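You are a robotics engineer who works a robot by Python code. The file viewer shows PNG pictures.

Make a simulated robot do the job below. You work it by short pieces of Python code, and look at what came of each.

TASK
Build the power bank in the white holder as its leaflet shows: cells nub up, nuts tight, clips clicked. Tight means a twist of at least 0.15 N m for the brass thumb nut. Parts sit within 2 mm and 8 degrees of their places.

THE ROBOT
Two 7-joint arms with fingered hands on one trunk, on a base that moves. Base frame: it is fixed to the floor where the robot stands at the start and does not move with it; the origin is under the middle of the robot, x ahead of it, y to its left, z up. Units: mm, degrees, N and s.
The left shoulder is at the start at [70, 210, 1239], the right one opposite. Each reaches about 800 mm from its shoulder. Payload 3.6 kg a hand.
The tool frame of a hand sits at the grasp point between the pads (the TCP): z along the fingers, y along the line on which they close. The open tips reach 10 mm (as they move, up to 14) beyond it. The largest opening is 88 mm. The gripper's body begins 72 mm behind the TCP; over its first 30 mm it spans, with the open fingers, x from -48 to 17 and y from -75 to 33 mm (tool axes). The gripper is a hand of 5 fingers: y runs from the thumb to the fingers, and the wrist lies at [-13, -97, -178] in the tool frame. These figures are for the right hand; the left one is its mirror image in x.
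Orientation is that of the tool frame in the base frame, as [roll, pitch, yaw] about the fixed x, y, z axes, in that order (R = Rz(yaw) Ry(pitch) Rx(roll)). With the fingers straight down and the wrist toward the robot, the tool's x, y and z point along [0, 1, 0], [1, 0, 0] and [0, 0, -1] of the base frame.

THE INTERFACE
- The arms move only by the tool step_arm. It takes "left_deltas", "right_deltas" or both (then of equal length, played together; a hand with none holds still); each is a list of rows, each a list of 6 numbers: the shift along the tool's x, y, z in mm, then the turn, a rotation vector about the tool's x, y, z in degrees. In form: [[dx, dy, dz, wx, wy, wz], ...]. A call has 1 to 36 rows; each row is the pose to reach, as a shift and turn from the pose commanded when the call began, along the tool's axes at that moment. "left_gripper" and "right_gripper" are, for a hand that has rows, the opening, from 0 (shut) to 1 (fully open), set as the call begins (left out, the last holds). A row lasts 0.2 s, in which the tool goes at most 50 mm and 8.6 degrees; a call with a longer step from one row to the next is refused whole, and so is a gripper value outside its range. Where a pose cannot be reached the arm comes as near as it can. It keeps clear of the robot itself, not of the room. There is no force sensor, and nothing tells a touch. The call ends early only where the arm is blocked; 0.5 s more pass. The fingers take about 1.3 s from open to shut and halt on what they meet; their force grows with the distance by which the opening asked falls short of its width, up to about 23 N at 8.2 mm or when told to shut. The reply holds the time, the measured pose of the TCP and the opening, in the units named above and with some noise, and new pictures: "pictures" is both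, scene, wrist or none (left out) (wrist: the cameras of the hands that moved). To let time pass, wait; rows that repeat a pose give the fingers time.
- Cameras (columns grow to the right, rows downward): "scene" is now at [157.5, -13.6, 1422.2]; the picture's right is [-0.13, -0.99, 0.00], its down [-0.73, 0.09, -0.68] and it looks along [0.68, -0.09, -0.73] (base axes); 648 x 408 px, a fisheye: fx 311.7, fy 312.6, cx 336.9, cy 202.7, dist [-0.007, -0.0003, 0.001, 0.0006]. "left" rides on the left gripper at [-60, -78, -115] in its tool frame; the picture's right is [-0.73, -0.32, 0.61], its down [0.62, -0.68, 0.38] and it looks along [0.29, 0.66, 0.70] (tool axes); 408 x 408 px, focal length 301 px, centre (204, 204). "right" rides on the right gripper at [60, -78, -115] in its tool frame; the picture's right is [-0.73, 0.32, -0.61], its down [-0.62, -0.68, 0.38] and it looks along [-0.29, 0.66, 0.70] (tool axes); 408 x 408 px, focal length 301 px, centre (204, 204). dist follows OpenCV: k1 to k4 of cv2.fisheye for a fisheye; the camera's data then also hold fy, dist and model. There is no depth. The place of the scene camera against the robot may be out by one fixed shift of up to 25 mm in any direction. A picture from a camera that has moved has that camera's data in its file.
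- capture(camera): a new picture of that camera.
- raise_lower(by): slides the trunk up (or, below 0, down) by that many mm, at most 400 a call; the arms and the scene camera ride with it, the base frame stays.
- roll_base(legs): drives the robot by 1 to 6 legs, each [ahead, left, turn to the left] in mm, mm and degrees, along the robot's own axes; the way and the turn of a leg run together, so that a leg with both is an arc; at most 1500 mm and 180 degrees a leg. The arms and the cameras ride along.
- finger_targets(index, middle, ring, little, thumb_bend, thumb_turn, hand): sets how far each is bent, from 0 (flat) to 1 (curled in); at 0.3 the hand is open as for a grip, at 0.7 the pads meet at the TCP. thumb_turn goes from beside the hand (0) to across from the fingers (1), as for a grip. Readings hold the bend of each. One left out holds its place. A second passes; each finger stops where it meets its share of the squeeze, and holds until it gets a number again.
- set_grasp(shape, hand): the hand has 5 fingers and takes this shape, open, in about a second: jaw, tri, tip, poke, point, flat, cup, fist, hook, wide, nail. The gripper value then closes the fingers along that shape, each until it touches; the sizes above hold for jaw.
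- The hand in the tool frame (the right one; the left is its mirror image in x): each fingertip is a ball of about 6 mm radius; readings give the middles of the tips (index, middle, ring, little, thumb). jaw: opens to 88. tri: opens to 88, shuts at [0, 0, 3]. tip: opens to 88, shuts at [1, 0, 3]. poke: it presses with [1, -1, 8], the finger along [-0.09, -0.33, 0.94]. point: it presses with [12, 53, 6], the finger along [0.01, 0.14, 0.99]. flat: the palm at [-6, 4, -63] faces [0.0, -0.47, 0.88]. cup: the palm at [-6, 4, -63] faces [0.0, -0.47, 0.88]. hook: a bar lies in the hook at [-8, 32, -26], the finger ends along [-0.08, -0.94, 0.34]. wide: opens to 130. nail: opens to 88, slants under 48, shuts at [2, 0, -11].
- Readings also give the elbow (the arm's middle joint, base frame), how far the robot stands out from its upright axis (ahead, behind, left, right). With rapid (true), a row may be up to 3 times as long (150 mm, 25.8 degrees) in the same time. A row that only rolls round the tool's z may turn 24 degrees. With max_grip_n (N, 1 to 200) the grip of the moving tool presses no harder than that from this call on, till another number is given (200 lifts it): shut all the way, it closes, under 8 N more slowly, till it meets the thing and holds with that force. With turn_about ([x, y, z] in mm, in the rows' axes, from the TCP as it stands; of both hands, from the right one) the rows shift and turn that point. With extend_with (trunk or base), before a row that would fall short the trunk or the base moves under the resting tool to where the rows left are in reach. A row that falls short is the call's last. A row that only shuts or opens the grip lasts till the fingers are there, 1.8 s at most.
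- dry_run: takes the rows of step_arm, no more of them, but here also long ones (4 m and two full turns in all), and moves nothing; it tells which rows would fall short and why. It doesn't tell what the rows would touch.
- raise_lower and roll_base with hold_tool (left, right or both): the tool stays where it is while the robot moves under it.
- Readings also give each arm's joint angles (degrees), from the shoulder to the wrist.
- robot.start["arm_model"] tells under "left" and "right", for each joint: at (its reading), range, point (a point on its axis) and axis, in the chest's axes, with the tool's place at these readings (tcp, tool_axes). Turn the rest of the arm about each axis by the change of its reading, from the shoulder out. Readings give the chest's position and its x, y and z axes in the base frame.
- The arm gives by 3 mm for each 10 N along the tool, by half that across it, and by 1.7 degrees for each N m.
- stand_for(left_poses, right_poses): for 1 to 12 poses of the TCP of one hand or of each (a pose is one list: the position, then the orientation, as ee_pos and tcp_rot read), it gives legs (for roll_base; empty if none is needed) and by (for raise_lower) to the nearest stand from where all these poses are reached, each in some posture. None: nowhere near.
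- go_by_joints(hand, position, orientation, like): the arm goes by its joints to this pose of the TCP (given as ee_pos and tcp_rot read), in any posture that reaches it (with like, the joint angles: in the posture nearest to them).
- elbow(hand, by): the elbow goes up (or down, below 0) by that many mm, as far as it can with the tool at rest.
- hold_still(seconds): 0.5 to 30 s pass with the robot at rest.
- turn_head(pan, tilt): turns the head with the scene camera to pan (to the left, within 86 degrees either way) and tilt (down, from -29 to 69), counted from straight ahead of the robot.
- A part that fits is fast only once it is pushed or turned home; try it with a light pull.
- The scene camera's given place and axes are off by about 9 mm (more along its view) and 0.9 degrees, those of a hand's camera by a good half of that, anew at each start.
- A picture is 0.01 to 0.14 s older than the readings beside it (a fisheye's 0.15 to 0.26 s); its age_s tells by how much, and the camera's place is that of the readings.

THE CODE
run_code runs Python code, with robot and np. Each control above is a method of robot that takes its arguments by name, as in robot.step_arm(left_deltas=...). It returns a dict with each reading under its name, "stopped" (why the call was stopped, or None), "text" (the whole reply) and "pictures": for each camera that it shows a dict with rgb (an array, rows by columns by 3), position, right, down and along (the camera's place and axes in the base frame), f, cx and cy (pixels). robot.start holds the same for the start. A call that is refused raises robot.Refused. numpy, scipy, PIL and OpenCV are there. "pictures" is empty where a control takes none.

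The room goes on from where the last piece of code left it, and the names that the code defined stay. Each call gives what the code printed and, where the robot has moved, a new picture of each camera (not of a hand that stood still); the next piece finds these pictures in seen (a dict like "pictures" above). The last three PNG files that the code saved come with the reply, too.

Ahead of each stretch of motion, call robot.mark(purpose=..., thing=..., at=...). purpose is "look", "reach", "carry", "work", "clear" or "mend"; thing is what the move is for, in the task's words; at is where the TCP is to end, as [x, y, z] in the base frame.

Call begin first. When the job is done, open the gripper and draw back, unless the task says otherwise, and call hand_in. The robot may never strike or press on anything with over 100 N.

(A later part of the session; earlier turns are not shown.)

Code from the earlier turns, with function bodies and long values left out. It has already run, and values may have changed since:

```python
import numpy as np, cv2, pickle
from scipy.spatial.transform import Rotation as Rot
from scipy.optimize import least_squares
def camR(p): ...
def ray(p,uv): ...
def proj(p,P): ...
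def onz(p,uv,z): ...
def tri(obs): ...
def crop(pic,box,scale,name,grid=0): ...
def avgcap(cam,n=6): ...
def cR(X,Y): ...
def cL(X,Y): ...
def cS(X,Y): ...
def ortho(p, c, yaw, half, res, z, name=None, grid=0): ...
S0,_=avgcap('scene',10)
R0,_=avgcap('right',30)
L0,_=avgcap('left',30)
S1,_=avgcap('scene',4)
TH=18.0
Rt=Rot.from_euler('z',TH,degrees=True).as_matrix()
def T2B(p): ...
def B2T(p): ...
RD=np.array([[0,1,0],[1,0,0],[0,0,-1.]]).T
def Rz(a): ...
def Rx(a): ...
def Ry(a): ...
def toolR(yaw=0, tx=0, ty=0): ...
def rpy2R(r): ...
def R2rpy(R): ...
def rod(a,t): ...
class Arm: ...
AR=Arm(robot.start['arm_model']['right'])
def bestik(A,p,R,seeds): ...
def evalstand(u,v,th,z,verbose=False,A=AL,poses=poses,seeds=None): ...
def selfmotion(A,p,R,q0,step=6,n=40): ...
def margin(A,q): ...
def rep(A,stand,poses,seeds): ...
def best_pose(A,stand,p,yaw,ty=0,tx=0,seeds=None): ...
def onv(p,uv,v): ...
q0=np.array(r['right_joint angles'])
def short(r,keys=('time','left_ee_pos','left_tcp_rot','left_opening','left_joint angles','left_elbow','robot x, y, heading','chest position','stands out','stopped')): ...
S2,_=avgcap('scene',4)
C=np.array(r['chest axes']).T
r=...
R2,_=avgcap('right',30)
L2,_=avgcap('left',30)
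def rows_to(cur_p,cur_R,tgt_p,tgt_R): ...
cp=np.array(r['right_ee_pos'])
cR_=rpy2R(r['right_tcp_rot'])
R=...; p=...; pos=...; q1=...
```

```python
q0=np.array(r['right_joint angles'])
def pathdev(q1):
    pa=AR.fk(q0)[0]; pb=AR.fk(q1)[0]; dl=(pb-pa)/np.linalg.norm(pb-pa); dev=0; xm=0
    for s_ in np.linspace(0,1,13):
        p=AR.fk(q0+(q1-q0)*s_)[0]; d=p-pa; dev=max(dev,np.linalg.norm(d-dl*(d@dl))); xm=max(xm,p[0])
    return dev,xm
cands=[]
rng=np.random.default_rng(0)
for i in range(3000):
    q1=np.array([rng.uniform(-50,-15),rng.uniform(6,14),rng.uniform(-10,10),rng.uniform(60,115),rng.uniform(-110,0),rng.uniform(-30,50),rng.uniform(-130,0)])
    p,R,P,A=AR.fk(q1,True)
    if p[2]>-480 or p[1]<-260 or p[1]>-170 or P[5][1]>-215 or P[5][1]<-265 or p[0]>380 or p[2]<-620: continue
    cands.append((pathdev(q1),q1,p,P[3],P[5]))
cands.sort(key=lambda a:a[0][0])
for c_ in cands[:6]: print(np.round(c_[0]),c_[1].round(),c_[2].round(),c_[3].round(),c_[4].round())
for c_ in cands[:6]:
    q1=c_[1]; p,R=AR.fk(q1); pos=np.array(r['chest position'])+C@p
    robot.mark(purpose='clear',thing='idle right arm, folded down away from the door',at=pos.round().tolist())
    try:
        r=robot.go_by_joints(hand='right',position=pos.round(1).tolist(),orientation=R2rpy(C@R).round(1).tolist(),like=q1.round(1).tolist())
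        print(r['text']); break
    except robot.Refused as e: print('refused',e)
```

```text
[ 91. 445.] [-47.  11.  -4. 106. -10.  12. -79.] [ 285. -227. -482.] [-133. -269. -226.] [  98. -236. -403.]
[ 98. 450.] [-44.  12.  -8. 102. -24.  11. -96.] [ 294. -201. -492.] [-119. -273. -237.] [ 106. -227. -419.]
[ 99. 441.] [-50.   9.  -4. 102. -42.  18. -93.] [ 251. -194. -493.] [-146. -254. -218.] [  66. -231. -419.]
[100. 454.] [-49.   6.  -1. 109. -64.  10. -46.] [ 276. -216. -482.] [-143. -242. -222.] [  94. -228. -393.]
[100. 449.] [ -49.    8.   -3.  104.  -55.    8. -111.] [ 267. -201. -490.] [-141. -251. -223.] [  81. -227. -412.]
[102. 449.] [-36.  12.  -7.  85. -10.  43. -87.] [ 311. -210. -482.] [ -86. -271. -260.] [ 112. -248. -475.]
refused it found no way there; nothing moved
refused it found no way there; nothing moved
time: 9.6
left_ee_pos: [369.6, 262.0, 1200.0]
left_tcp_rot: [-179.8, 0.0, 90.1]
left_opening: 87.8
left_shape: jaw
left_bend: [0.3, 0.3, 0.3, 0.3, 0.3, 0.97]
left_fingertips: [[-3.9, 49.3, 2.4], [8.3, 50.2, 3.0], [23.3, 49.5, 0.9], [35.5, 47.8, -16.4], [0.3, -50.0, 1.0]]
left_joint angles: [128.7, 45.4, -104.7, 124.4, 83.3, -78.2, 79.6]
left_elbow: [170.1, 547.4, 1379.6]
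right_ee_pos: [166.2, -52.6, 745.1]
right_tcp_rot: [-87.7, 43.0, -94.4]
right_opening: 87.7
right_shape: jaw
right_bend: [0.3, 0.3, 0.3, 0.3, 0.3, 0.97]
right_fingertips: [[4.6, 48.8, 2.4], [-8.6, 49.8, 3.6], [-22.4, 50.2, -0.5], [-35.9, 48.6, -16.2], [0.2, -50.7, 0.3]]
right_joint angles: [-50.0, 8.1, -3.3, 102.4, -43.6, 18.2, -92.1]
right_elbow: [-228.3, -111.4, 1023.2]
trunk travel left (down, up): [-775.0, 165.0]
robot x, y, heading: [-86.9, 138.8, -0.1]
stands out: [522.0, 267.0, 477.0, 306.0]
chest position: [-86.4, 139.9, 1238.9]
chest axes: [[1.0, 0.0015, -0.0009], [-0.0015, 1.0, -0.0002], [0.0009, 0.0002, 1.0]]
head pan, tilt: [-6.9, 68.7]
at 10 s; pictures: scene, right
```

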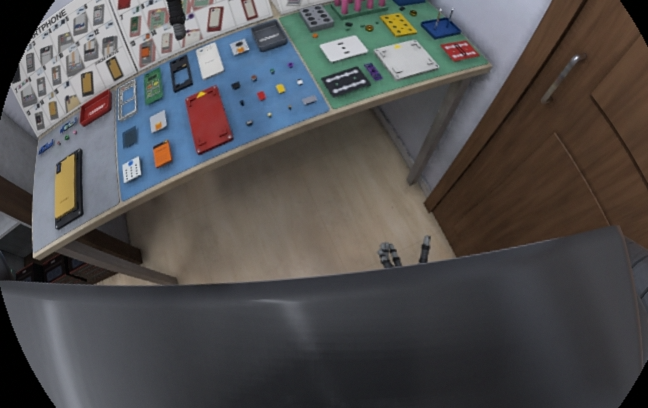

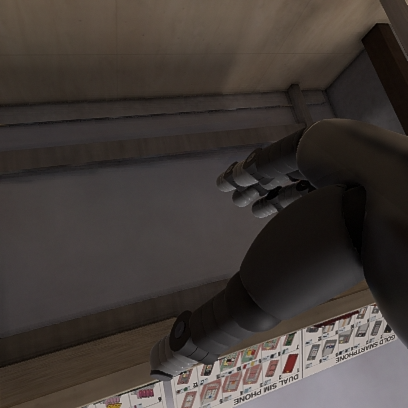

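```python
q0=np.array(r['right_joint angles'])
al=np.array([-0.29,0.66,0.70])
for d in [(0,0,0),(0,-40,0),(0,-70,0),(0,40,0),(0,0,60),(0,0,-60),(40,-60,0),(0,-60,60),(40,-60,40)]:
    q=q0.copy(); q[4:]+=d
    p,R=AR.fk(q); print(d,p.round(0),'cam',(p+R@[60,-78,-115]).round(0),'along',(R@al).round(2),'z',R[:,2].round(2))
print(robot.stand_for(left_poses=[list(T2B([518,-445,877]))+list(R2rpy(toolR(0)))]))
```

```text
(0, 0, 0) [ 250. -193. -493.] cam [ 125. -277. -481.] along [ 0.77  0.58 -0.26] z [ 0.99 -0.1   0.03]
(0, -40, 0) [ 194. -299. -560.] cam [  72. -313. -472.] along [ 0.69  0.09 -0.73] z [ 0.81 -0.53 -0.26]
(0, -70, 0) [ 115. -366. -561.] cam [  32. -319. -444.] along [ 0.39 -0.3  -0.88] z [ 0.51 -0.81 -0.3 ]
(0, 40, 0) [ 226. -112. -384.] cam [ 156. -227. -454.] along [0.47 0.84 0.29] z [0.86 0.19 0.47]
(0, 0, 60) [ 235. -191. -522.] cam [  87. -220. -514.] along [ 0.93  0.36 -0.12] z [ 0.81 -0.3  -0.51]
(0, 0, -60) [ 250. -167. -474.] cam [ 155. -267. -412.] along [ 0.66  0.53 -0.54] z [0.87 0.46 0.21]
(40, -60, 0) [  97. -274. -615.] cam [  12. -273. -490.] along [ 0.44  0.11 -0.9 ] z [ 0.28 -0.63 -0.72]
(0, -60, 60) [ 115. -344. -580.] cam [  16. -264. -498.] along [ 0.63 -0.4  -0.67] z [ 0.06 -0.88 -0.46]
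(40, -60, 40) [  79. -263. -619.] cam [   3. -222. -495.] along [ 0.48 -0.09 -0.88] z [-0.12 -0.59 -0.8 ]
{'stopped': None, 'text': 'legs: [[300.0, -300.0, 0.0]]\nby: 0.0', 'legs': [[300.0, -300.0, 0.0]], 'by': 0.0, 'pictures': {}}
at 10 s; pictures: scene
```

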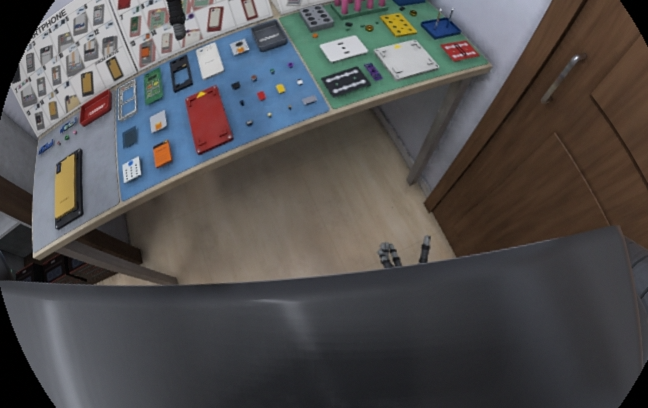

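```python
def sf(P):
    o=robot.stand_for(left_poses=[list(T2B(p).round(1))+list(R2rpy(toolR(y)).round(1)) for p,y in P])
    if not o.get('legs'): return o['text']
    x,y,h=-86.9,138.8,-0.1
    for a,l,t in o['legs']:
        x+=a*np.cos(np.radians(h))-l*np.sin(np.radians(h)); y+=a*np.sin(np.radians(h))+l*np.cos(np.radians(h)); h+=t
    return o['text'].replace('\n',' '),B2T([x,y,0]).round(0),18-h
print(sf([((530,-286,885),0),((530,-286,1060),0),((517,-112,877),0),((610,-440,950),-20)]))
print(sf([((530,-286,885),0),((530,-286,1060),0),((518,-445,877),0),((790,-440,945),0),((770,-135,885),-90)]))
print(sf([((200,-480,1000),0)]))
print(sf([((400,-490,1000),0)]))
print(sf([((400,-490,1000),30)]))
```

```text
('legs: [[300.0, -225.0, 0.0]] by: 0.0', array([ 175., -148.,    0.]), 18.1)
('legs: [[375.0, -225.0, 0.0], [0.0, 0.0, -15.0]] by: -100.0', array([ 247., -172.,    0.]), 33.1)
('legs: [[0.0, -375.0, 0.0]] by: 0.0', array([-156., -198.,    0.]), 18.1)
('legs: [[150.0, -300.0, 0.0], [0.0, 0.0, -15.0]] by: 0.0', array([  10., -173.,    0.]), 33.1)
('legs: [[150.0, -300.0, 0.0], [0.0, 0.0, -30.0]] by: 0.0', array([  10., -173.,    0.]), 48.1)
at 10 s; pictures: scene
```

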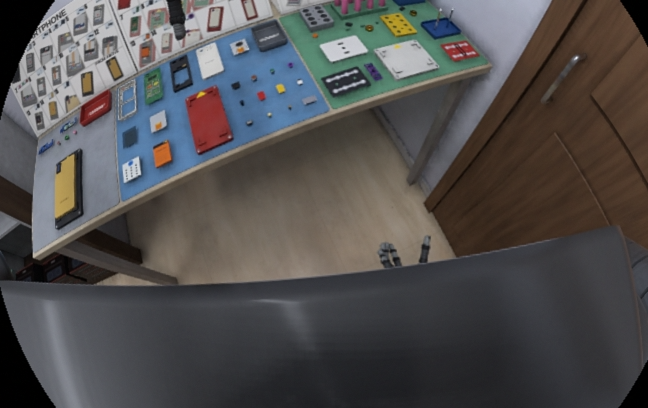

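```python
robot.mark(purpose='reach',thing='stand at the power bank mat',at=[532,-10,1090])
r=robot.roll_base(legs=[[162,-272,0]]); short(r)
L3,_=avgcap('left',20)
r=robot.raise_lower(by=-110); short(r)
r=robot.turn_head(pan=3,tilt=45); short(r)
S4,_=avgcap('scene',8); L4,_=avgcap('left',20)
crop(L4,(0,0,408,408),2.5,'a.png',20)
crop(S4,(170,30,480,330),3.5,'b.png',20);
```

```text
time=12.1; left_ee_pos=[533.0, -8.5, 1200.7]; left_tcp_rot=[-179.8, 0.0, 90.1]; left_opening=87.8; left_joint angles=[128.7, 45.4, -104.7, 124.4, 83.3, -78.2, 79.6]; left_elbow=[335.8, 280.6, 1381.8]; robot x, y, heading=[76.1, -128.3, 0.1]; chest position=[79.1, -130.2, 1240.0]; stands out=[522.0, 267.0, 476.0, 306.0]; stopped=None
time=14.2; left_ee_pos=[534.2, -6.1, 1091.4]; left_tcp_rot=[-179.8, 0.0, 90.1]; left_opening=87.8; left_joint angles=[128.5, 45.4, -104.6, 124.3, 83.2, -78.2, 79.5]; left_elbow=[335.1, 279.5, 1272.6]; robot x, y, heading=[76.1, -128.3, 0.1]; chest position=[77.3, -129.4, 1130.4]; stands out=[522.0, 267.0, 477.0, 306.0]; stopped=None
time=15.5; left_ee_pos=[534.2, -6.1, 1091.0]; left_tcp_rot=[-179.8, 0.0, 90.1]; left_opening=87.8; left_joint angles=[128.5, 45.4, -104.7, 124.3, 83.2, -78.2, 79.5]; left_elbow=[335.1, 279.5, 1272.6]; robot x, y, heading=[76.1, -128.3, 0.1]; chest position=[77.3, -129.5, 1130.3]; stands out=[522.0, 267.0, 477.0, 306.0]; stopped=None
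at 16 s; pictures: scene, right, left, a.png, b.png
```

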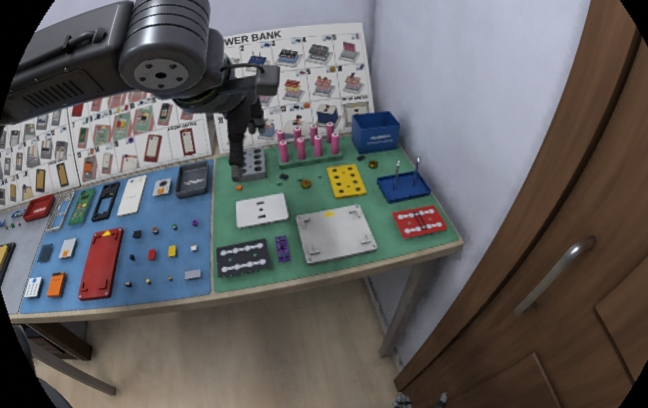

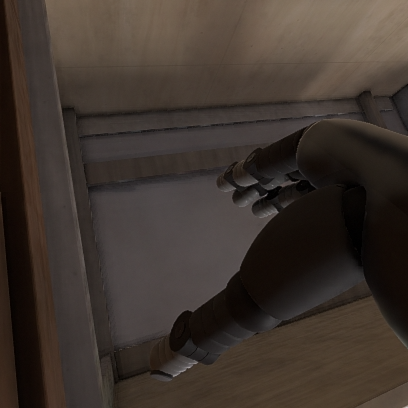

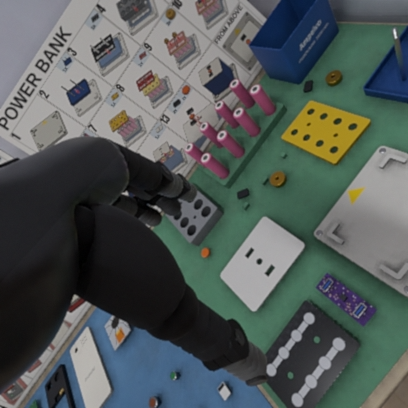

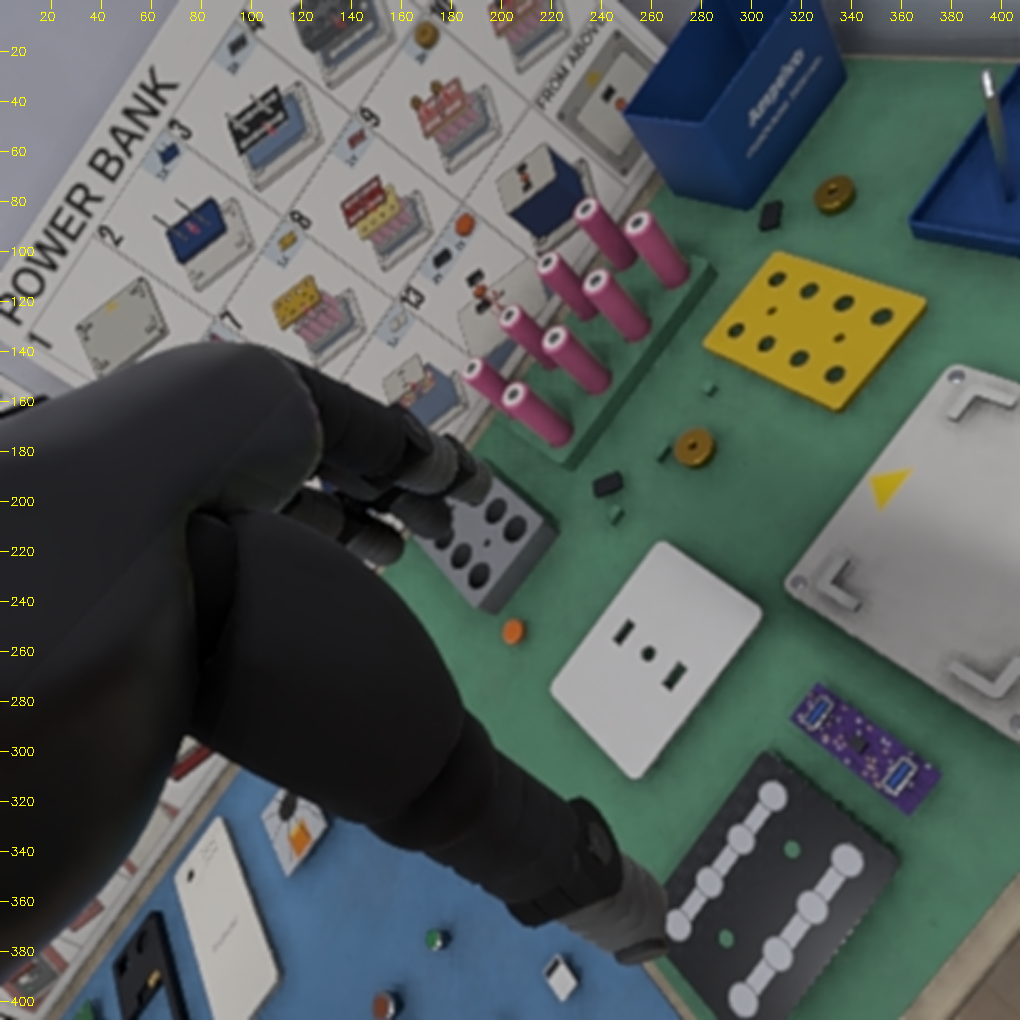

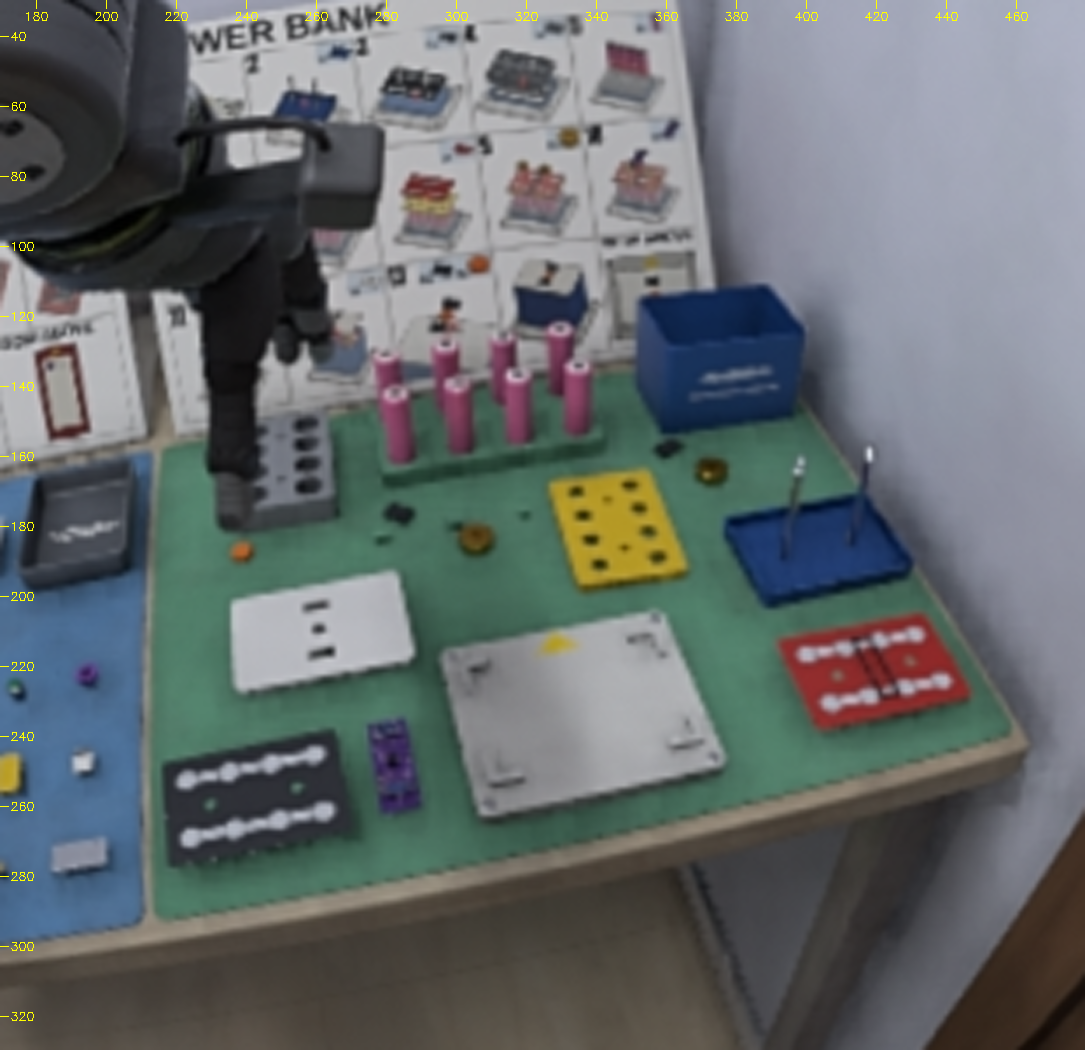

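```python
for nm,p,tp,tr in [('L0',L0,[459.6,122.6,1199.4],[-179.8,0,90]),('L2',L2,[368.9,263.1,1200.4],[-179.9,.1,90.1]),('L3',L3,[533,-8.5,1200.7],[-179.8,0,90.1]),('L4',L4,[534.2,-6.1,1091.0],[-179.8,0,90.1])]:
    R=rpy2R(tr); print(nm,p['position'],(R.T@(p['position']-tp)).round(1),(R.T@camR(p)).T.round(4).tolist())
print(r['left_ee_pos'],r['left_tcp_rot'],type(r['left_ee_pos']))
lib5=r'''
from scipy import ndimage as ndi
def patch(p,X,half,res,yaw=0):
    # top-down patch about table-frame point X; rows: +u up, cols: +v left
    g=np.arange(-half,half+1e-6,res)
    a=np.radians(yaw); U=np.array([np.cos(a),np.sin(a),0]); V=np.array([-np.sin(a),np.cos(a),0])
    P=np.array(X,float)-g[:,None,None]*U-g[None,:,None]*V
    uv=proj(p,T2B(P.reshape(-1,3))).reshape(len(g),len(g),2).astype(np.float32)
    ok=(uv[...,0]>=0)&(uv[...,0]<=p['rgb'].shape[1]-1)&(uv[...,1]>=0)&(uv[...,1]<=p['rgb'].shape[0]-1)
    return cv2.remap(p['rgb'].astype(np.float32),uv[...,0],uv[...,1],cv2.INTER_CUBIC),P,ok
def finddisc(p,X,rad,pol,search=4,ring=1.5,ch=None):
    # matched filter for a disc (pol=-1 dark, +1 bright) ; returns pixel, score, table point
    res=max(rad/16,0.1); half=rad*ring+search+2*res
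    im,P,ok=patch(p,X,half,res)
    g=im.mean(2) if ch is None else im@np.array(ch,np.float32)
    n=int(rad*ring/res); yy,xx=np.mgrid[-n:n+1,-n:n+1]*res; rr=np.hypot(xx,yy)
    pxmm=np.linalg.norm(T2B(X)-p['position'])/p['f']
    t=pol/(1+np.exp((rr-rad)/(0.5*pxmm))); m=(rr<=rad*ring).astype(np.float32)
    sc=cv2.matchTemplate(g.astype(np.float32),t.astype(np.float32),cv2.TM_CCOEFF_NORMED,mask=m)
    sc=np.nan_to_num(sc,nan=-1,posinf=-1,neginf=-1)
    i,j=np.unravel_index(sc.argmax(),sc.shape)
    if i in (0,sc.shape[0]-1) or j in (0,sc.shape[1]-1) or not ok[i:i+2*n+1,j:j+2*n+1][m>0].all(): return None,0,None
    di=0.5*(sc[i-1,j]-sc[i+1,j])/(sc[i-1,j]-2*sc[i,j]+sc[i+1,j]); dj=0.5*(sc[i,j-1]-sc[i,j+1])/(sc[i,j-1]-2*sc[i,j]+sc[i,j+1])
    Q=P[i+n,j+n]+np.array([-di*res,-dj*res,0])
    return proj(p,T2B(Q))[0],float(sc[i,j]),Q
def topview(p,c,half,res,z,name=None,grid=10):
    b=T2B([c[0],c[1],0]); return ortho(p,b[:2],TH,half,res,z,name,grid)
'''
exec(lib5); open('lib.py','a').write(lib5)
topview(L4,(650,-280),(210,240),0.45,875,'a.png',20)
topview(L3,(650,-280),(210,240),0.45,875,'b.png',20);
```

```text
L0 [ 379.7   61.2 1314.4] [ -61.4  -80.3 -114.7] [[-0.7254, -0.3218, 0.6085], [0.6241, -0.6804, 0.3842], [0.2903, 0.6585, 0.6944]]
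L2 [ 291.2  202.4 1315.5] [ -60.8  -78.  -114.9] [[-0.7272, -0.3221, 0.6062], [0.6223, -0.682, 0.3841], [0.2897, 0.6566, 0.6964]]
L3 [ 457.   -70.  1315.9] [ -61.4  -76.5 -114.9] [[-0.7249, -0.3225, 0.6087], [0.6243, -0.681, 0.3827], [0.291, 0.6575, 0.695]]
L4 [ 457.5  -67.8 1204.6] [ -61.6  -77.2 -113.3] [[-0.7262, -0.3226, 0.6071], [0.6239, -0.6801, 0.385], [0.2887, 0.6584, 0.6951]]
[534.2, -6.1, 1091.0] [-179.8, 0.0, 90.1] <class 'list'>
at 16 s; pictures: a.png, b.png
```

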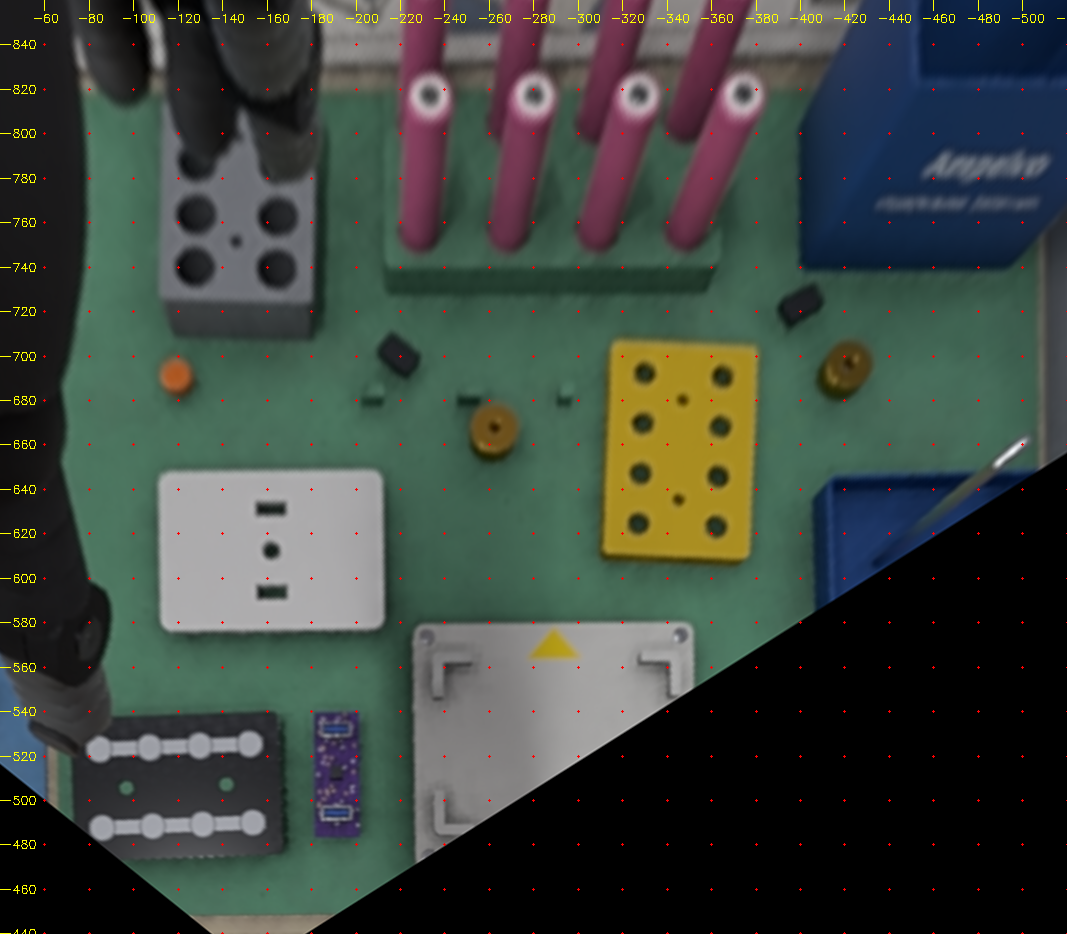

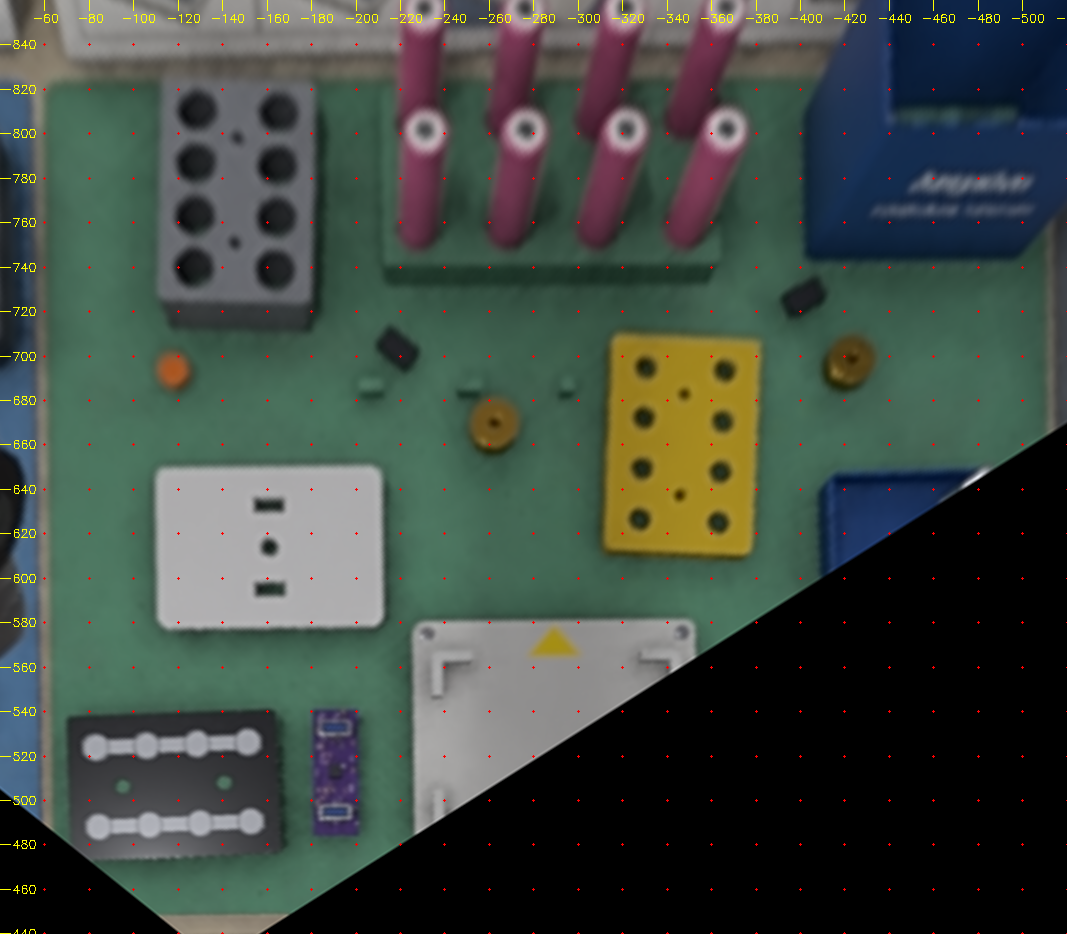

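```python
def lift(p,uv,z0,z):
    return B2T(onz(p,proj(p,T2B([uv[0],uv[1],z0])),z)[0])
LM={}
def addlm(n,p,uv,z,rad,pol,z0=875,**kw): LM[n]=dict(X=lift(p,uv,z0,z),rad=rad,pol=pol,**kw)
for i,(u,v) in enumerate([(695,-331),(672,-330),(649,-329),(626,-328),(693,-366),(670,-365),(648,-364),(625,-363)]): addlm('y%d'%i,L3,(u,v),873,4.6,-1,ch=(1,0,0))
addlm('ys0',L3,(683,-348),873,2.6,-1,ch=(1,0,0),ring=1.8); addlm('ys1',L3,(637,-346),873,2.6,-1,ch=(1,0,0),ring=1.8)
for i,(u,v) in enumerate([(810,-128),(787,-128),(763,-128),(740,-127),(810,-165),(786,-165),(762,-164),(739,-164)]): addlm('g%d'%i,L3,(u,v),892,8.3,-1,ring=1.35)
for i,(u,v) in enumerate([(802,-231),(802,-277),(802,-322),(802,-367),(857,-231),(857,-276),(857,-321),(857,-366)]): addlm('c%d'%i,L3,(u,v),932,3.2,-1,ring=1.9,ch=(0,1,0))
for i,(u,v) in enumerate([(524,-83),(524.5,-106),(525,-128),(526,-151),(488,-84),(489,-107),(490,-130),(490.5,-152)]): addlm('k%d'%i,L3,(u,v),872,5.8,1,ring=1.4)
addlm('kh0',L3,(506,-95),872,3,1,ring=1.8); addlm('kh1',L3,(508,-141),872,3,1,ring=1.8)
addlm('lid',L3,(614,-161),874,3.8,-1,ring=1.8)
addlm('hs0',L3,(575,-232),874,3.4,-1,ring=1.5); addlm('hs1',L3,(575,-347),874,3.4,-1,ring=1.5)
addlm('btn',L3,(694,-118),872,7.5,1,ch=(1,-1,0),ring=1.4)
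VIEWS={'L0':L0,'L2':L2,'L3':L3,'L4':L4,'R0':R0,'R2':R2,'S0':S0,'S1':S1,'S2':S2,'S4':S4}
for k,p in VIEWS.items(): p['cam']=k[0]
CAL={'L':np.zeros(6),'R':np.zeros(6),'S':np.zeros(6)}
def corr(p,cal=None,d=None):
    c=CAL[p['cam']] if cal is None else cal
    R=camR(p); q=dict(p); R2=R@Rot.from_rotvec(np.radians(c[3:6])).as_matrix(); pos=p['position']+R@c[:3]
    if d is not None: pos=pos+d[:3]; R2=Rot.from_rotvec(np.radians(d[3:])).as_matrix()@R2
    q['position']=pos; q['right'],q['down'],q['along']=R2.T
    return q
OBS={}
def detect(vn,names=None,search=5,thr=0.75,p=None):
    p=p or corr(VIEWS[vn]); n=0
    for k in (names or LM):
        l=LM[k]
        if l.get('gone'): continue
        uv,sc,Q=finddisc(p,l['X'],l['rad'],l['pol'],search,l.get('ring',1.5),l.get('ch'))
        if uv is not None and sc>thr: OBS[(vn,k)]=uv; n+=1
        else: OBS.pop((vn,k),None)
    return n
for vn in ['L0','L2','L3','L4']: print(vn,detect(vn,search=8))
for k in LM:
    o=[(VIEWS[v],uv) for (v,kk),uv in OBS.items() if kk==k]
    if len(o)>1: X,e=tri(o); print(k,B2T(X).round(1),np.array(e).tolist())
```

```text
L0 34
L2 16
L3 39
L4 33
y0 [ 701.5 -333.4  864.2] [[0.3, -0.8], [-0.1, 0.5], [0.1, 0.1], [-0.4, 0.3]]
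y1 [ 681.8 -334.4  858.8] [[-0.0, -0.2], [0.1, -0.2], [-0.1, 0.5]]
y2 [ 658.3 -333.5  858.6] [[0.0, -0.2], [0.1, -0.2], [-0.1, 0.5]]
y3 [ 634.6 -332.4  858.9] [[0.1, -0.1], [0.0, -0.3], [-0.1, 0.5]]
y4 [ 703.6 -372.   859. ] [[-0.0, -0.2], [0.1, -0.1], [-0.0, 0.5]]
y5 [ 680.6 -371.3  858.1] [[0.1, -0.3], [-0.0, -0.2], [-0.0, 0.6]]
y6 [ 656.9 -370.2  858.3] [[0.1, -0.3], [-0.0, -0.2], [-0.0, 0.5]]
y7 [ 630.  -367.   864.4] [[0.1, -0.1], [-0.2, 0.1]]
ys0 [ 692.7 -353.2  859. ] [[0.0, -0.2], [0.1, -0.2], [-0.1, 0.5]]
ys1 [ 645.8 -351.2  858.7] [[0.1, -0.2], [0.1, -0.3], [-0.2, 0.6]]
g0 [ 804.7 -129.1  880.5] [[0.2, -0.4], [-0.3, 0.1], [0.1, 0.3]]
g1 [ 781.3 -128.5  880.5] [[0.2, -0.5], [-0.3, 0.2], [0.1, 0.3]]
g2 [ 758.9 -128.4  879.6] [[0.3, -0.5], [-0.3, 0.3], [0.3, 0.1], [-0.3, 0.2]]
g3 [ 735.8 -127.8  879.5] [[0.3, -0.6], [-0.3, 0.3], [0.3, 0.1], [-0.3, 0.2]]
g4 [ 803.8 -165.2  880.4] [[0.2, -0.5], [-0.3, 0.2], [0.1, 0.3]]
g5 [ 780.7 -164.6  880.2] [[0.2, -0.4], [-0.3, 0.2], [0.1, 0.3]]
g6 [ 758.5 -164.6  879. ] [[0.2, -0.5], [-0.3, 0.3], [0.3, 0.1], [-0.3, 0.2]]
g7 [ 735.3 -164.1  878.9] [[0.3, -0.6], [-0.3, 0.3], [0.2, 0.1], [-0.3, 0.3]]
c0 [ 758.7 -228.7  922.9] [[0.2, -0.7], [-0.3, 0.3], [0.3, 0.1], [-0.3, 0.3]]
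c1 [ 759.5 -269.1  922.4] [[0.2, -0.7], [-0.3, 0.4], [0.2, 0.2], [-0.2, 0.3]]
c2 [ 763.3 -310.7  918.7] [[-0.2, -0.4], [0.1, -0.1], [0.1, 0.6]]
c3 [ 763.2 -351.2  919.1] [[-0.1, -0.4], [0.1, -0.1], [0.1, 0.5]]
c4 [ 807.4 -228.2  923.3] [[0.1, -0.6], [-0.2, 0.3], [0.3, 0.1], [-0.2, 0.3]]
c5 [ 807.9 -268.6  922.9] [[0.2, -0.6], [-0.2, 0.3], [0.2, 0.1], [-0.2, 0.3]]
c6 [ 812.  -310.1  919.5] [[-0.2, -0.4], [0.1, -0.0], [0.1, 0.5]]
c7 [ 812.3 -350.8  919.3] [[-0.1, -0.4], [0.1, -0.0], [0.1, 0.4]]
k0 [525.9 -80.8 867.2] [[0.7, -0.6], [-0.2, 0.5], [0.0, -0.2], [-0.7, 0.4]]
k1 [ 527.8 -103.2  863.2] [[0.2, 0.1], [-0.0, -0.3], [-0.2, 0.2]]
k2 [ 529.1 -126.2  861. ] [[0.0, -0.2], [-0.0, 0.3]]
k3 [ 529.8 -150.   862.1] [[0.2, 0.1], [-0.1, -0.3], [-0.2, 0.1]]
k4 [490.2 -81.1 864.4] [[0.3, 0.1], [-0.3, -0.2]]
k7 [ 493.3 -151.1  860.3] [[0.0, -0.2], [-0.0, 0.2]]
kh0 [509.1 -92.4 862.6] [[0.3, 0.2], [-0.1, -0.4], [-0.2, 0.2]]
kh1 [ 511.1 -138.8  861.6] [[0.3, 0.2], [-0.1, -0.3], [-0.2, 0.1]]
lid [ 617.2 -160.3  867.5] [[0.5, -0.7], [-0.2, 0.5], [0.1, 0.1], [-0.5, 0.3]]
hs0 [ 579.5 -233.2  863.2] [[0.1, 0.0], [-0.1, -0.0], [-0.0, -0.0]]
hs1 [ 577.9 -349.2  868.4] [[0.1, -0.0], [-0.2, 0.1]]
btn [ 699.2 -116.1  865.2] [[0.4, -0.6], [-0.3, 0.3], [0.2, 0.1], [-0.3, 0.3]]
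at 16 s; pictures: none, as the robot has not moved
```

```python
from scipy.sparse import lil_matrix
DV={}
def grp(k):
    return LM[k].get('grp') or ('y' if k[0]=='y' else 'g' if k[0]=='g' else 'c' if k[0]=='c' and k[1].isdigit() else 'k' if (k[0]=='k' and k[1]!='h') else 'kh' if k[:2]=='kh' else 'hs' if k[:2]=='hs' else k)
EXTRA=[]
def BA(cams='L',sp=0.5,sr=0.05,spx=0.15,verbose=True):
    vs=[v for v in VIEWS if VIEWS[v]['cam'] in cams and any(o[0]==v for o in OBS)]
    ks=[k for k in LM if sum(1 for v in vs if (v,k) in OBS)>=1]
    gs=sorted(set(grp(k) for k in ks)); nc=len(cams)
    x0=np.r_[np.concatenate([CAL[c] for c in cams]),np.concatenate([DV.get(v,np.zeros(6)) for v in vs]),np.concatenate([LM[k]['X'][:2] for k in ks]),[np.mean([LM[k]['X'][2] for k in ks if grp(k)==g]) for g in gs]]
    iv=6*nc; ik=iv+6*len(vs); ig=ik+2*len(ks); gi=np.array([gs.index(grp(k)) for k in ks])
    idx={v:[i for i,k in enumerate(ks) if (v,k) in OBS] for v in vs}; uvs={v:np.array([OBS[(v,ks[i])] for i in idx[v]]) for v in vs}
    def f(x,split=False):
        X=np.c_[x[ik:ig].reshape(-1,2),x[ig:][gi]]; XB=T2B(X); out=[]; sp_={}
        for j,v in enumerate(vs):
            c=cams.index(VIEWS[v]['cam']); d=x[iv+6*j:iv+6*j+6]
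            q=corr(VIEWS[v],x[6*c:6*c+6],d); e=(proj(q,XB[idx[v]])-uvs[v]); sp_[v]=e
            w=spx*(2.5 if VIEWS[v]['cam']=='S' else 1)
            e=e/w; n=np.linalg.norm(e,axis=1,keepdims=True); e=e/np.sqrt(np.sqrt(1+(n/2)**2))
            out+= [e.ravel(),d[:3]/(sp*VIEWS[v].get('w',1)),d[3:]/(sr*VIEWS[v].get('w',1))]
        for c in range(nc): out+=[x[6*c:6*c+3]/(10 if cams[c]=='S' else 3.5),x[6*c+3:6*c+6]/0.6]
        out.append((x[ig:]-x0[ig:])/30)
        for fn in EXTRA: out.append(fn({c:x[6*i:6*i+6] for i,c in enumerate(cams)}))
        return (sp_,X) if split else np.concatenate(out)
    s=least_squares(f,x0,method='lm' ); x=s.x; e,X=f(x,True)
    cov=np.linalg.inv(s.jac.T@s.jac); sd=np.sqrt(np.diag(cov))
    for i,c in enumerate(cams):
        CAL[c]=x[6*i:6*i+6]
        if verbose: print(c,CAL[c].round(2),'+-',sd[6*i:6*i+6].round(2))
    for j,v in enumerate(vs):
        DV[v]=x[iv+6*j:iv+6*j+6]
        if verbose: print(' ',v,len(idx[v]),'rms %.2f'%np.sqrt((e[v]**2).mean()),DV[v].round(2))
    for k,XX in zip(ks,X): LM[k]['X']=XX
    if verbose: print({g:(round(float(x[ig+i]),1),round(float(sd[ig+i]),1)) for i,g in enumerate(gs)})
    return e
BA('L')
for vn in ['L0','L2','L3','L4']: detect(vn,search=3,p=corr(VIEWS[vn],d=DV[vn]))
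BA('L');
for vn in ['R0','R2']: print(vn,detect(vn,search=11,thr=0.8))
```

```text
L [-0.45 -0.41 -0.43  0.18  0.3  -0.09] +- [3.44 3.47 3.42 0.16 0.18 0.14]
  L0 34 rms 0.04 [ 0.03 -0.76  0.35 -0.06 -0.02  0.01]
  L2 16 rms 0.04 [-0.1   0.46 -0.06  0.06  0.01 -0.02]
  L3 39 rms 0.06 [ 0.24  0.35 -0.69 -0.02  0.02 -0.01]
  L4 33 rms 0.05 [-0.17 -0.05  0.42  0.02 -0.    0.01]
{'btn': (866.1, 3.6), 'c': (924.9, 3.6), 'g': (880.4, 3.6), 'hs': (870.7, 3.6), 'k': (867.9, 3.5), 'kh': (867.2, 3.5), 'lid': (869.0, 3.5), 'y': (867.1, 3.6)}
L [-0.1  -0.19 -0.02  0.18  0.3  -0.09] +- [3.44 3.47 3.42 0.16 0.18 0.14]
  L0 34 rms 0.04 [ 0.03 -0.76  0.34 -0.06 -0.02  0.01]
  L2 16 rms 0.04 [-0.11  0.47 -0.06  0.06  0.   -0.02]
  L3 39 rms 0.06 [ 0.25  0.34 -0.7  -0.02  0.02 -0.01]
  L4 34 rms 0.05 [-0.17 -0.06  0.42  0.02 -0.    0.01]
{'btn': (865.5, 3.6), 'c': (924.3, 3.6), 'g': (879.8, 3.6), 'hs': (870.2, 3.6), 'k': (867.3, 3.5), 'kh': (866.6, 3.5), 'lid': (868.4, 3.5), 'y': (866.5, 3.6)}
R0 12
R2 19
at 16 s; pictures: none, as the robot has not moved
```

```python
lib6=r'''
from scipy.interpolate import PchipInterpolator
_M=np.array([[-0.7265,-0.3225,0.6070],[0.6232,-0.6815,0.3837],[0.2899,0.6570,0.6960]]).T
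_U,_s,_V=np.linalg.svd(_M); MNT=_U@_V; MPOS=np.array([-60,-78,-115.])
def toolpose(p):
    R=camR(p)@MNT.T; return p['position']-R@MPOS,R
def yawtilt(R):
    Q=Rt.T@R@RD.T; e=Rot.from_matrix(Q).as_euler('xyz',degrees=True); return e[[2,0,1]]
def here():
    p=robot.capture(camera='left')['pictures']['left']; P,R=toolpose(p); return B2T(P),R
LAST={}
def look(name=None,n=12):
    p,_=avgcap('left',n); p['cam']='L'; p['tips']=np.array(LAST['r']['left_fingertips']); p['open']=LAST['r']['left_opening']
    if name: VIEWS[name]=p
    return p
def status(r):
    LAST['r']=r; P,R=here()
    print('t=%.1f TCP'%r['time'],P.round(1),'yaw/tilt',yawtilt(R).round(2),'read',(B2T(r['left_ee_pos'])-P).round(1),'open',r['left_opening'],'q',np.round(r['left_joint angles']).astype(int).tolist(),'chz',r['chest position'][2],'' if not r['stopped'] else 'STOPPED '+str(r['stopped']))
    return P,R
def plan(P0,R0,wps,v=45,w=8.0,ease=True,vend=None):
    # wps: list of (P_table,R_base); smooth path -> list of (P,R)
    Ps=np.array([P0]+[np.array(a[0],float) for a in wps]); rv=[np.zeros(3)]; Rs=[R0]+[a[1] for a in wps]
    for Ra in Rs[1:]:
        x=Rot.from_matrix(Ra@R0.T).as_rotvec(degrees=True); n=np.linalg.norm(x)
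        if n>1e-6:
            alt=x*(n-360)/n
            if np.linalg.norm(alt-rv[-1])<np.linalg.norm(x-rv[-1]): x=alt
        rv.append(x)
    rv=np.array(rv); vs=[a[2] if len(a)>2 else v for a in wps]
    seg=np.maximum(np.maximum(np.linalg.norm(np.diff(Ps,axis=0),axis=1)/np.array(vs),np.linalg.norm(np.diff(rv,axis=0),axis=1)/w),1e-3)
    t=np.r_[0,np.cumsum(seg)]; Y=np.c_[Ps,rv]
    f=PchipInterpolator(t,Y) if len(t)>2 else (lambda x: Y[0]+(Y[1]-Y[0])*(np.asarray(x)/t[-1])[:,None])
    tt=np.linspace(0,t[-1],400); yy=f(tt); vloc=np.array(vs)[np.clip(np.searchsorted(t,tt[1:])-1,0,len(vs)-1)]
    ds=np.maximum(np.linalg.norm(np.diff(yy[:,:3],axis=0),axis=1)/vloc,np.linalg.norm(np.diff(yy[:,3:],axis=0),axis=1)/w)+1e-9
    s=np.r_[0,np.cumsum(ds)]; L=s[-1]
    n=max(1,int(np.ceil(L+(1.0 if ease and L>1.5 else 0)-1e-6)))
    st=np.ones(n)
    if ease and n>=3: st[0]=0.5; st[-1]=0.5
    ss=np.cumsum(st)/st.sum()*L
    Z=f(np.interp(ss,s,tt)); Z[-1]=Y[-1]
    return [(z[:3],Rot.from_rotvec(z[3:],degrees=True).as_matrix()@R0) for z in Z]
def torows(P0,R0,path):
    return [np.r_[R0.T@T2B(P-P0),Rot.from_matrix(R0.T@R).as_rotvec(degrees=True)].round(3).tolist() for P,R in path]
def dry(wps,**kw):
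    P0,R0=here(); rows=torows(P0,R0,plan(P0,R0,wps,**kw)); d=robot.dry_run(left_deltas=rows); print(len(rows),'rows:',d['text'].split('left fingertips')[0]); return d
def move(wps,purpose=None,thing=None,grip=None,hold=0,frm=None,extra={},check=True,**kw):
    P0,R0=frm if frm is not None else here()
    rows=torows(P0,R0,plan(P0,R0,wps,**kw)); rows+=[rows[-1]]*hold
    if check:
        d=robot.dry_run(left_deltas=rows)
        if 'fall short' in d['text']: raise RuntimeError(d['text'])
    if purpose: robot.mark(purpose=purpose,thing=thing,at=T2B(wps[-1][0]).round(1).tolist())
    a=dict(extra)
    if grip is not None: a['left_gripper']=float(np.clip(grip/88,0,1))
    r=robot.step_arm(left_deltas=rows,**a)
    return status(r)
'''
exec(lib6); open('lib.py','a').write(lib6)
status(r)
dry([((520,-290,1050),toolR(-55)),((600,-455,1000),toolR(-90)),((603,-460,935),toolR(-90))])
robot.mark(purpose='reach',thing='blue base',at=T2B([603,-460,935]).round().tolist())
r=robot.set_grasp(shape='tip',hand='left'); status(r); print(r['left_fingertips'],r['left_bend'])
move([((510,-270,1030),toolR(-60))],'reach','blue base',grip=64); print(LAST['r']['left_fingertips'],LAST['r']['left_bend'])
p=look('L5',20); crop(p,(0,0,408,408),2.5,'a.png',20);
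```

```text
t=15.5 TCP [ 506.6 -172.8 1089.4] yaw/tilt [-17.98  -0.03   0.12] read [-0.5  2.   1.6] open 87.8 q [128, 45, -105, 124, 83, -78, 80] chz 1130.3 
12 rows: every row is in reach

t=16.4 TCP [ 506.6 -172.8 1089.4] yaw/tilt [-17.97  -0.03   0.11] read [-0.6  2.   1.6] open 85.9 q [128, 45, -105, 124, 83, -78, 80] chz 1130.3 
[[-0.3, 48.4, 2.2], [7.5, -3.7, -36.2], [20.5, -6.9, -42.1], [31.2, -8.2, -46.1], [0.3, -50.0, 1.0]] [0.31, 0.9, 0.92, 0.92, 0.33, 0.97]
t=19.1 TCP [ 508.1 -267.9 1030.8] yaw/tilt [-59.78   0.15  -0.15] read [-0.  -0.8 -0.5] open 63.6 q [115, 37, -105, 113, 86, -52, 40] chz 1129.2 
[[-0.1, 37.5, 2.8], [7.2, -2.5, -39.5], [20.7, -5.3, -47.0], [30.9, -6.9, -51.8], [0.0, -37.8, 2.5]] [0.4, 0.93, 0.95, 0.96, 0.42, 0.99]
at 19 s; pictures: scene, left, a.png
```

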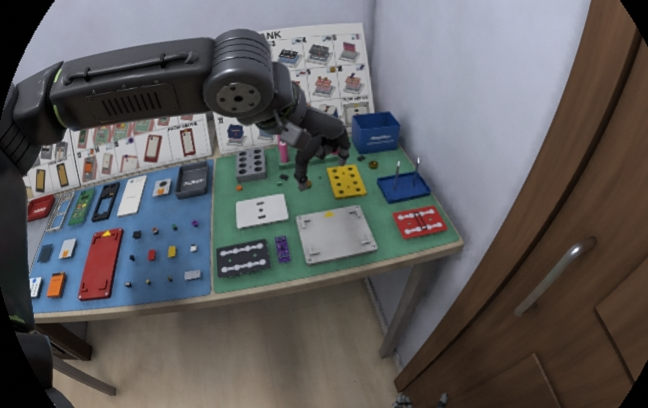

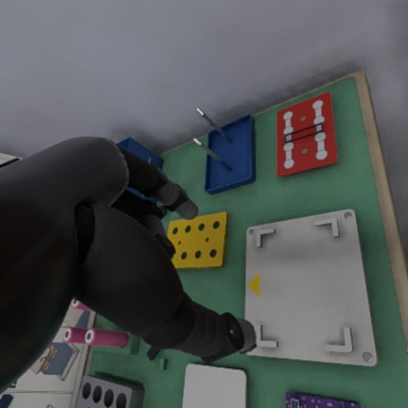

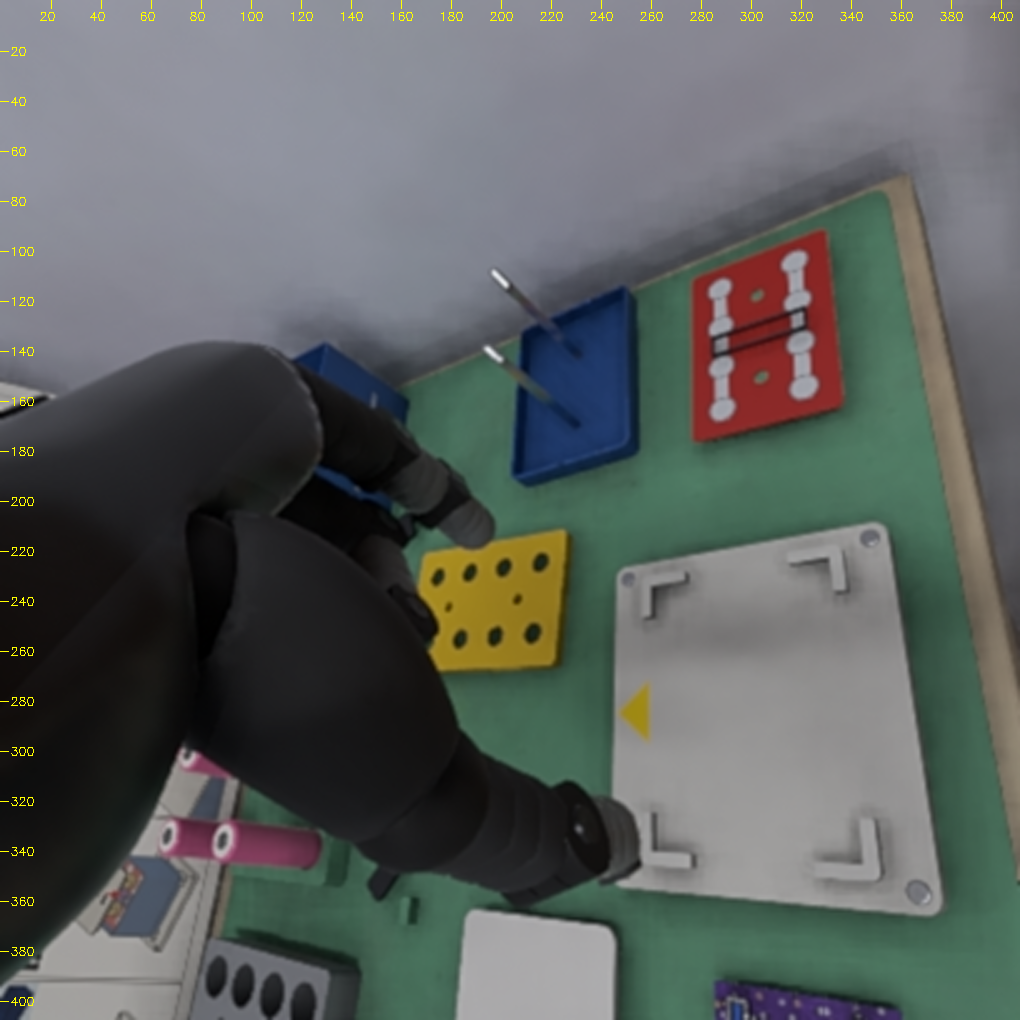

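```python
print(here()[0])
def px(X,Y,s,x0=0,y0=0): return (X/s-.5+x0,Y/s-.5+y0)
def addpx(n,p,uv,z,rad,pol,**kw): LM[n]=dict(X=B2T(onz(p,uv,z)[0]),rad=rad,pol=pol,**kw)
q=corr(VIEWS['L5'])
addpx('hs2',q,px(870,538,2.5),870,3.4,-1,ring=1.5); addpx('hs3',q,px(918,892,2.5),870,3.4,-1,ring=1.5)
for i,(X,Y) in enumerate([(721,410),(721,368),(721,327),(721,289),(804,386),(801,342),(798,300),(795,261)]): addpx('r%d'%i,q,px(X,Y,2.5),867,5.8,1,ring=1.4,ch=(0,1,0),grp='r')
print(detect('L5',search=7,thr=0.7),[k for (v,k) in OBS if v=='L5'])
BA('L');
for vn in ['R0','R2']: print(vn,detect(vn,search=11,thr=0.8),[k for (v,k) in OBS if v==vn])
def cv_(vn): return corr(VIEWS[vn],d=DV.get(vn))
topview(cv_('L5'),(570,-380),(130,170),0.3,868,'a.png',10);
```

```text
[ 508.13732863 -267.94581278 1030.76336383]
24 ['y1', 'y2', 'y3', 'y4', 'y5', 'y6', 'y7', 'ys0', 'ys1', 'g4', 'g5', 'c0', 'c4', 'hs1', 'hs2', 'hs3', 'r0', 'r1', 'r2', 'r3', 'r4', 'r5', 'r6', 'r7']
L [-2.51  1.35  1.33  0.07  0.5  -0.17] +- [2.24 1.59 2.46 0.12 0.11 0.11]
  L0 34 rms 0.04 [ 0.08 -0.72  0.37 -0.07 -0.02  0.02]
  L2 16 rms 0.04 [-0.08  0.38 -0.06  0.05  0.   -0.02]
  L3 39 rms 0.05 [ 0.35  0.5  -0.64 -0.01  0.01  0.01]
  L4 34 rms 0.06 [-0.43 -0.12  0.61  0.01 -0.01  0.03]
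  L5 24 rms 0.05 [ 0.08 -0.05 -0.28  0.02  0.01 -0.03]
{'btn': (864.8, 3.5), 'c': (923.6, 3.5), 'g': (879.0, 3.5), 'hs': (869.8, 3.5), 'k': (867.2, 3.4), 'kh': (866.6, 3.4), 'lid': (868.1, 3.5), 'r': (867.0, 30.0), 'y': (866.4, 3.5)}
R0 20 ['y2', 'y3', 'y6', 'y7', 'ys1', 'g4', 'g6', 'hs0', 'hs1', 'g0', 'g5', 'hs2', 'r0', 'r1', 'r2', 'r3', 'r4', 'r5', 'r6', 'r7']
R2 26 ['y4', 'y5', 'g0', 'g2', 'g4', 'g5', 'k0', 'k3', 'k4', 'k7', 'kh0', 'kh1', 'lid', 'hs0', 'hs1', 'btn', 'y0', 'y1', 'g1', 'g6', 'r0', 'r1', 'r3', 'r4', 'r5', 'r7']
at 19 s; pictures: a.png
```

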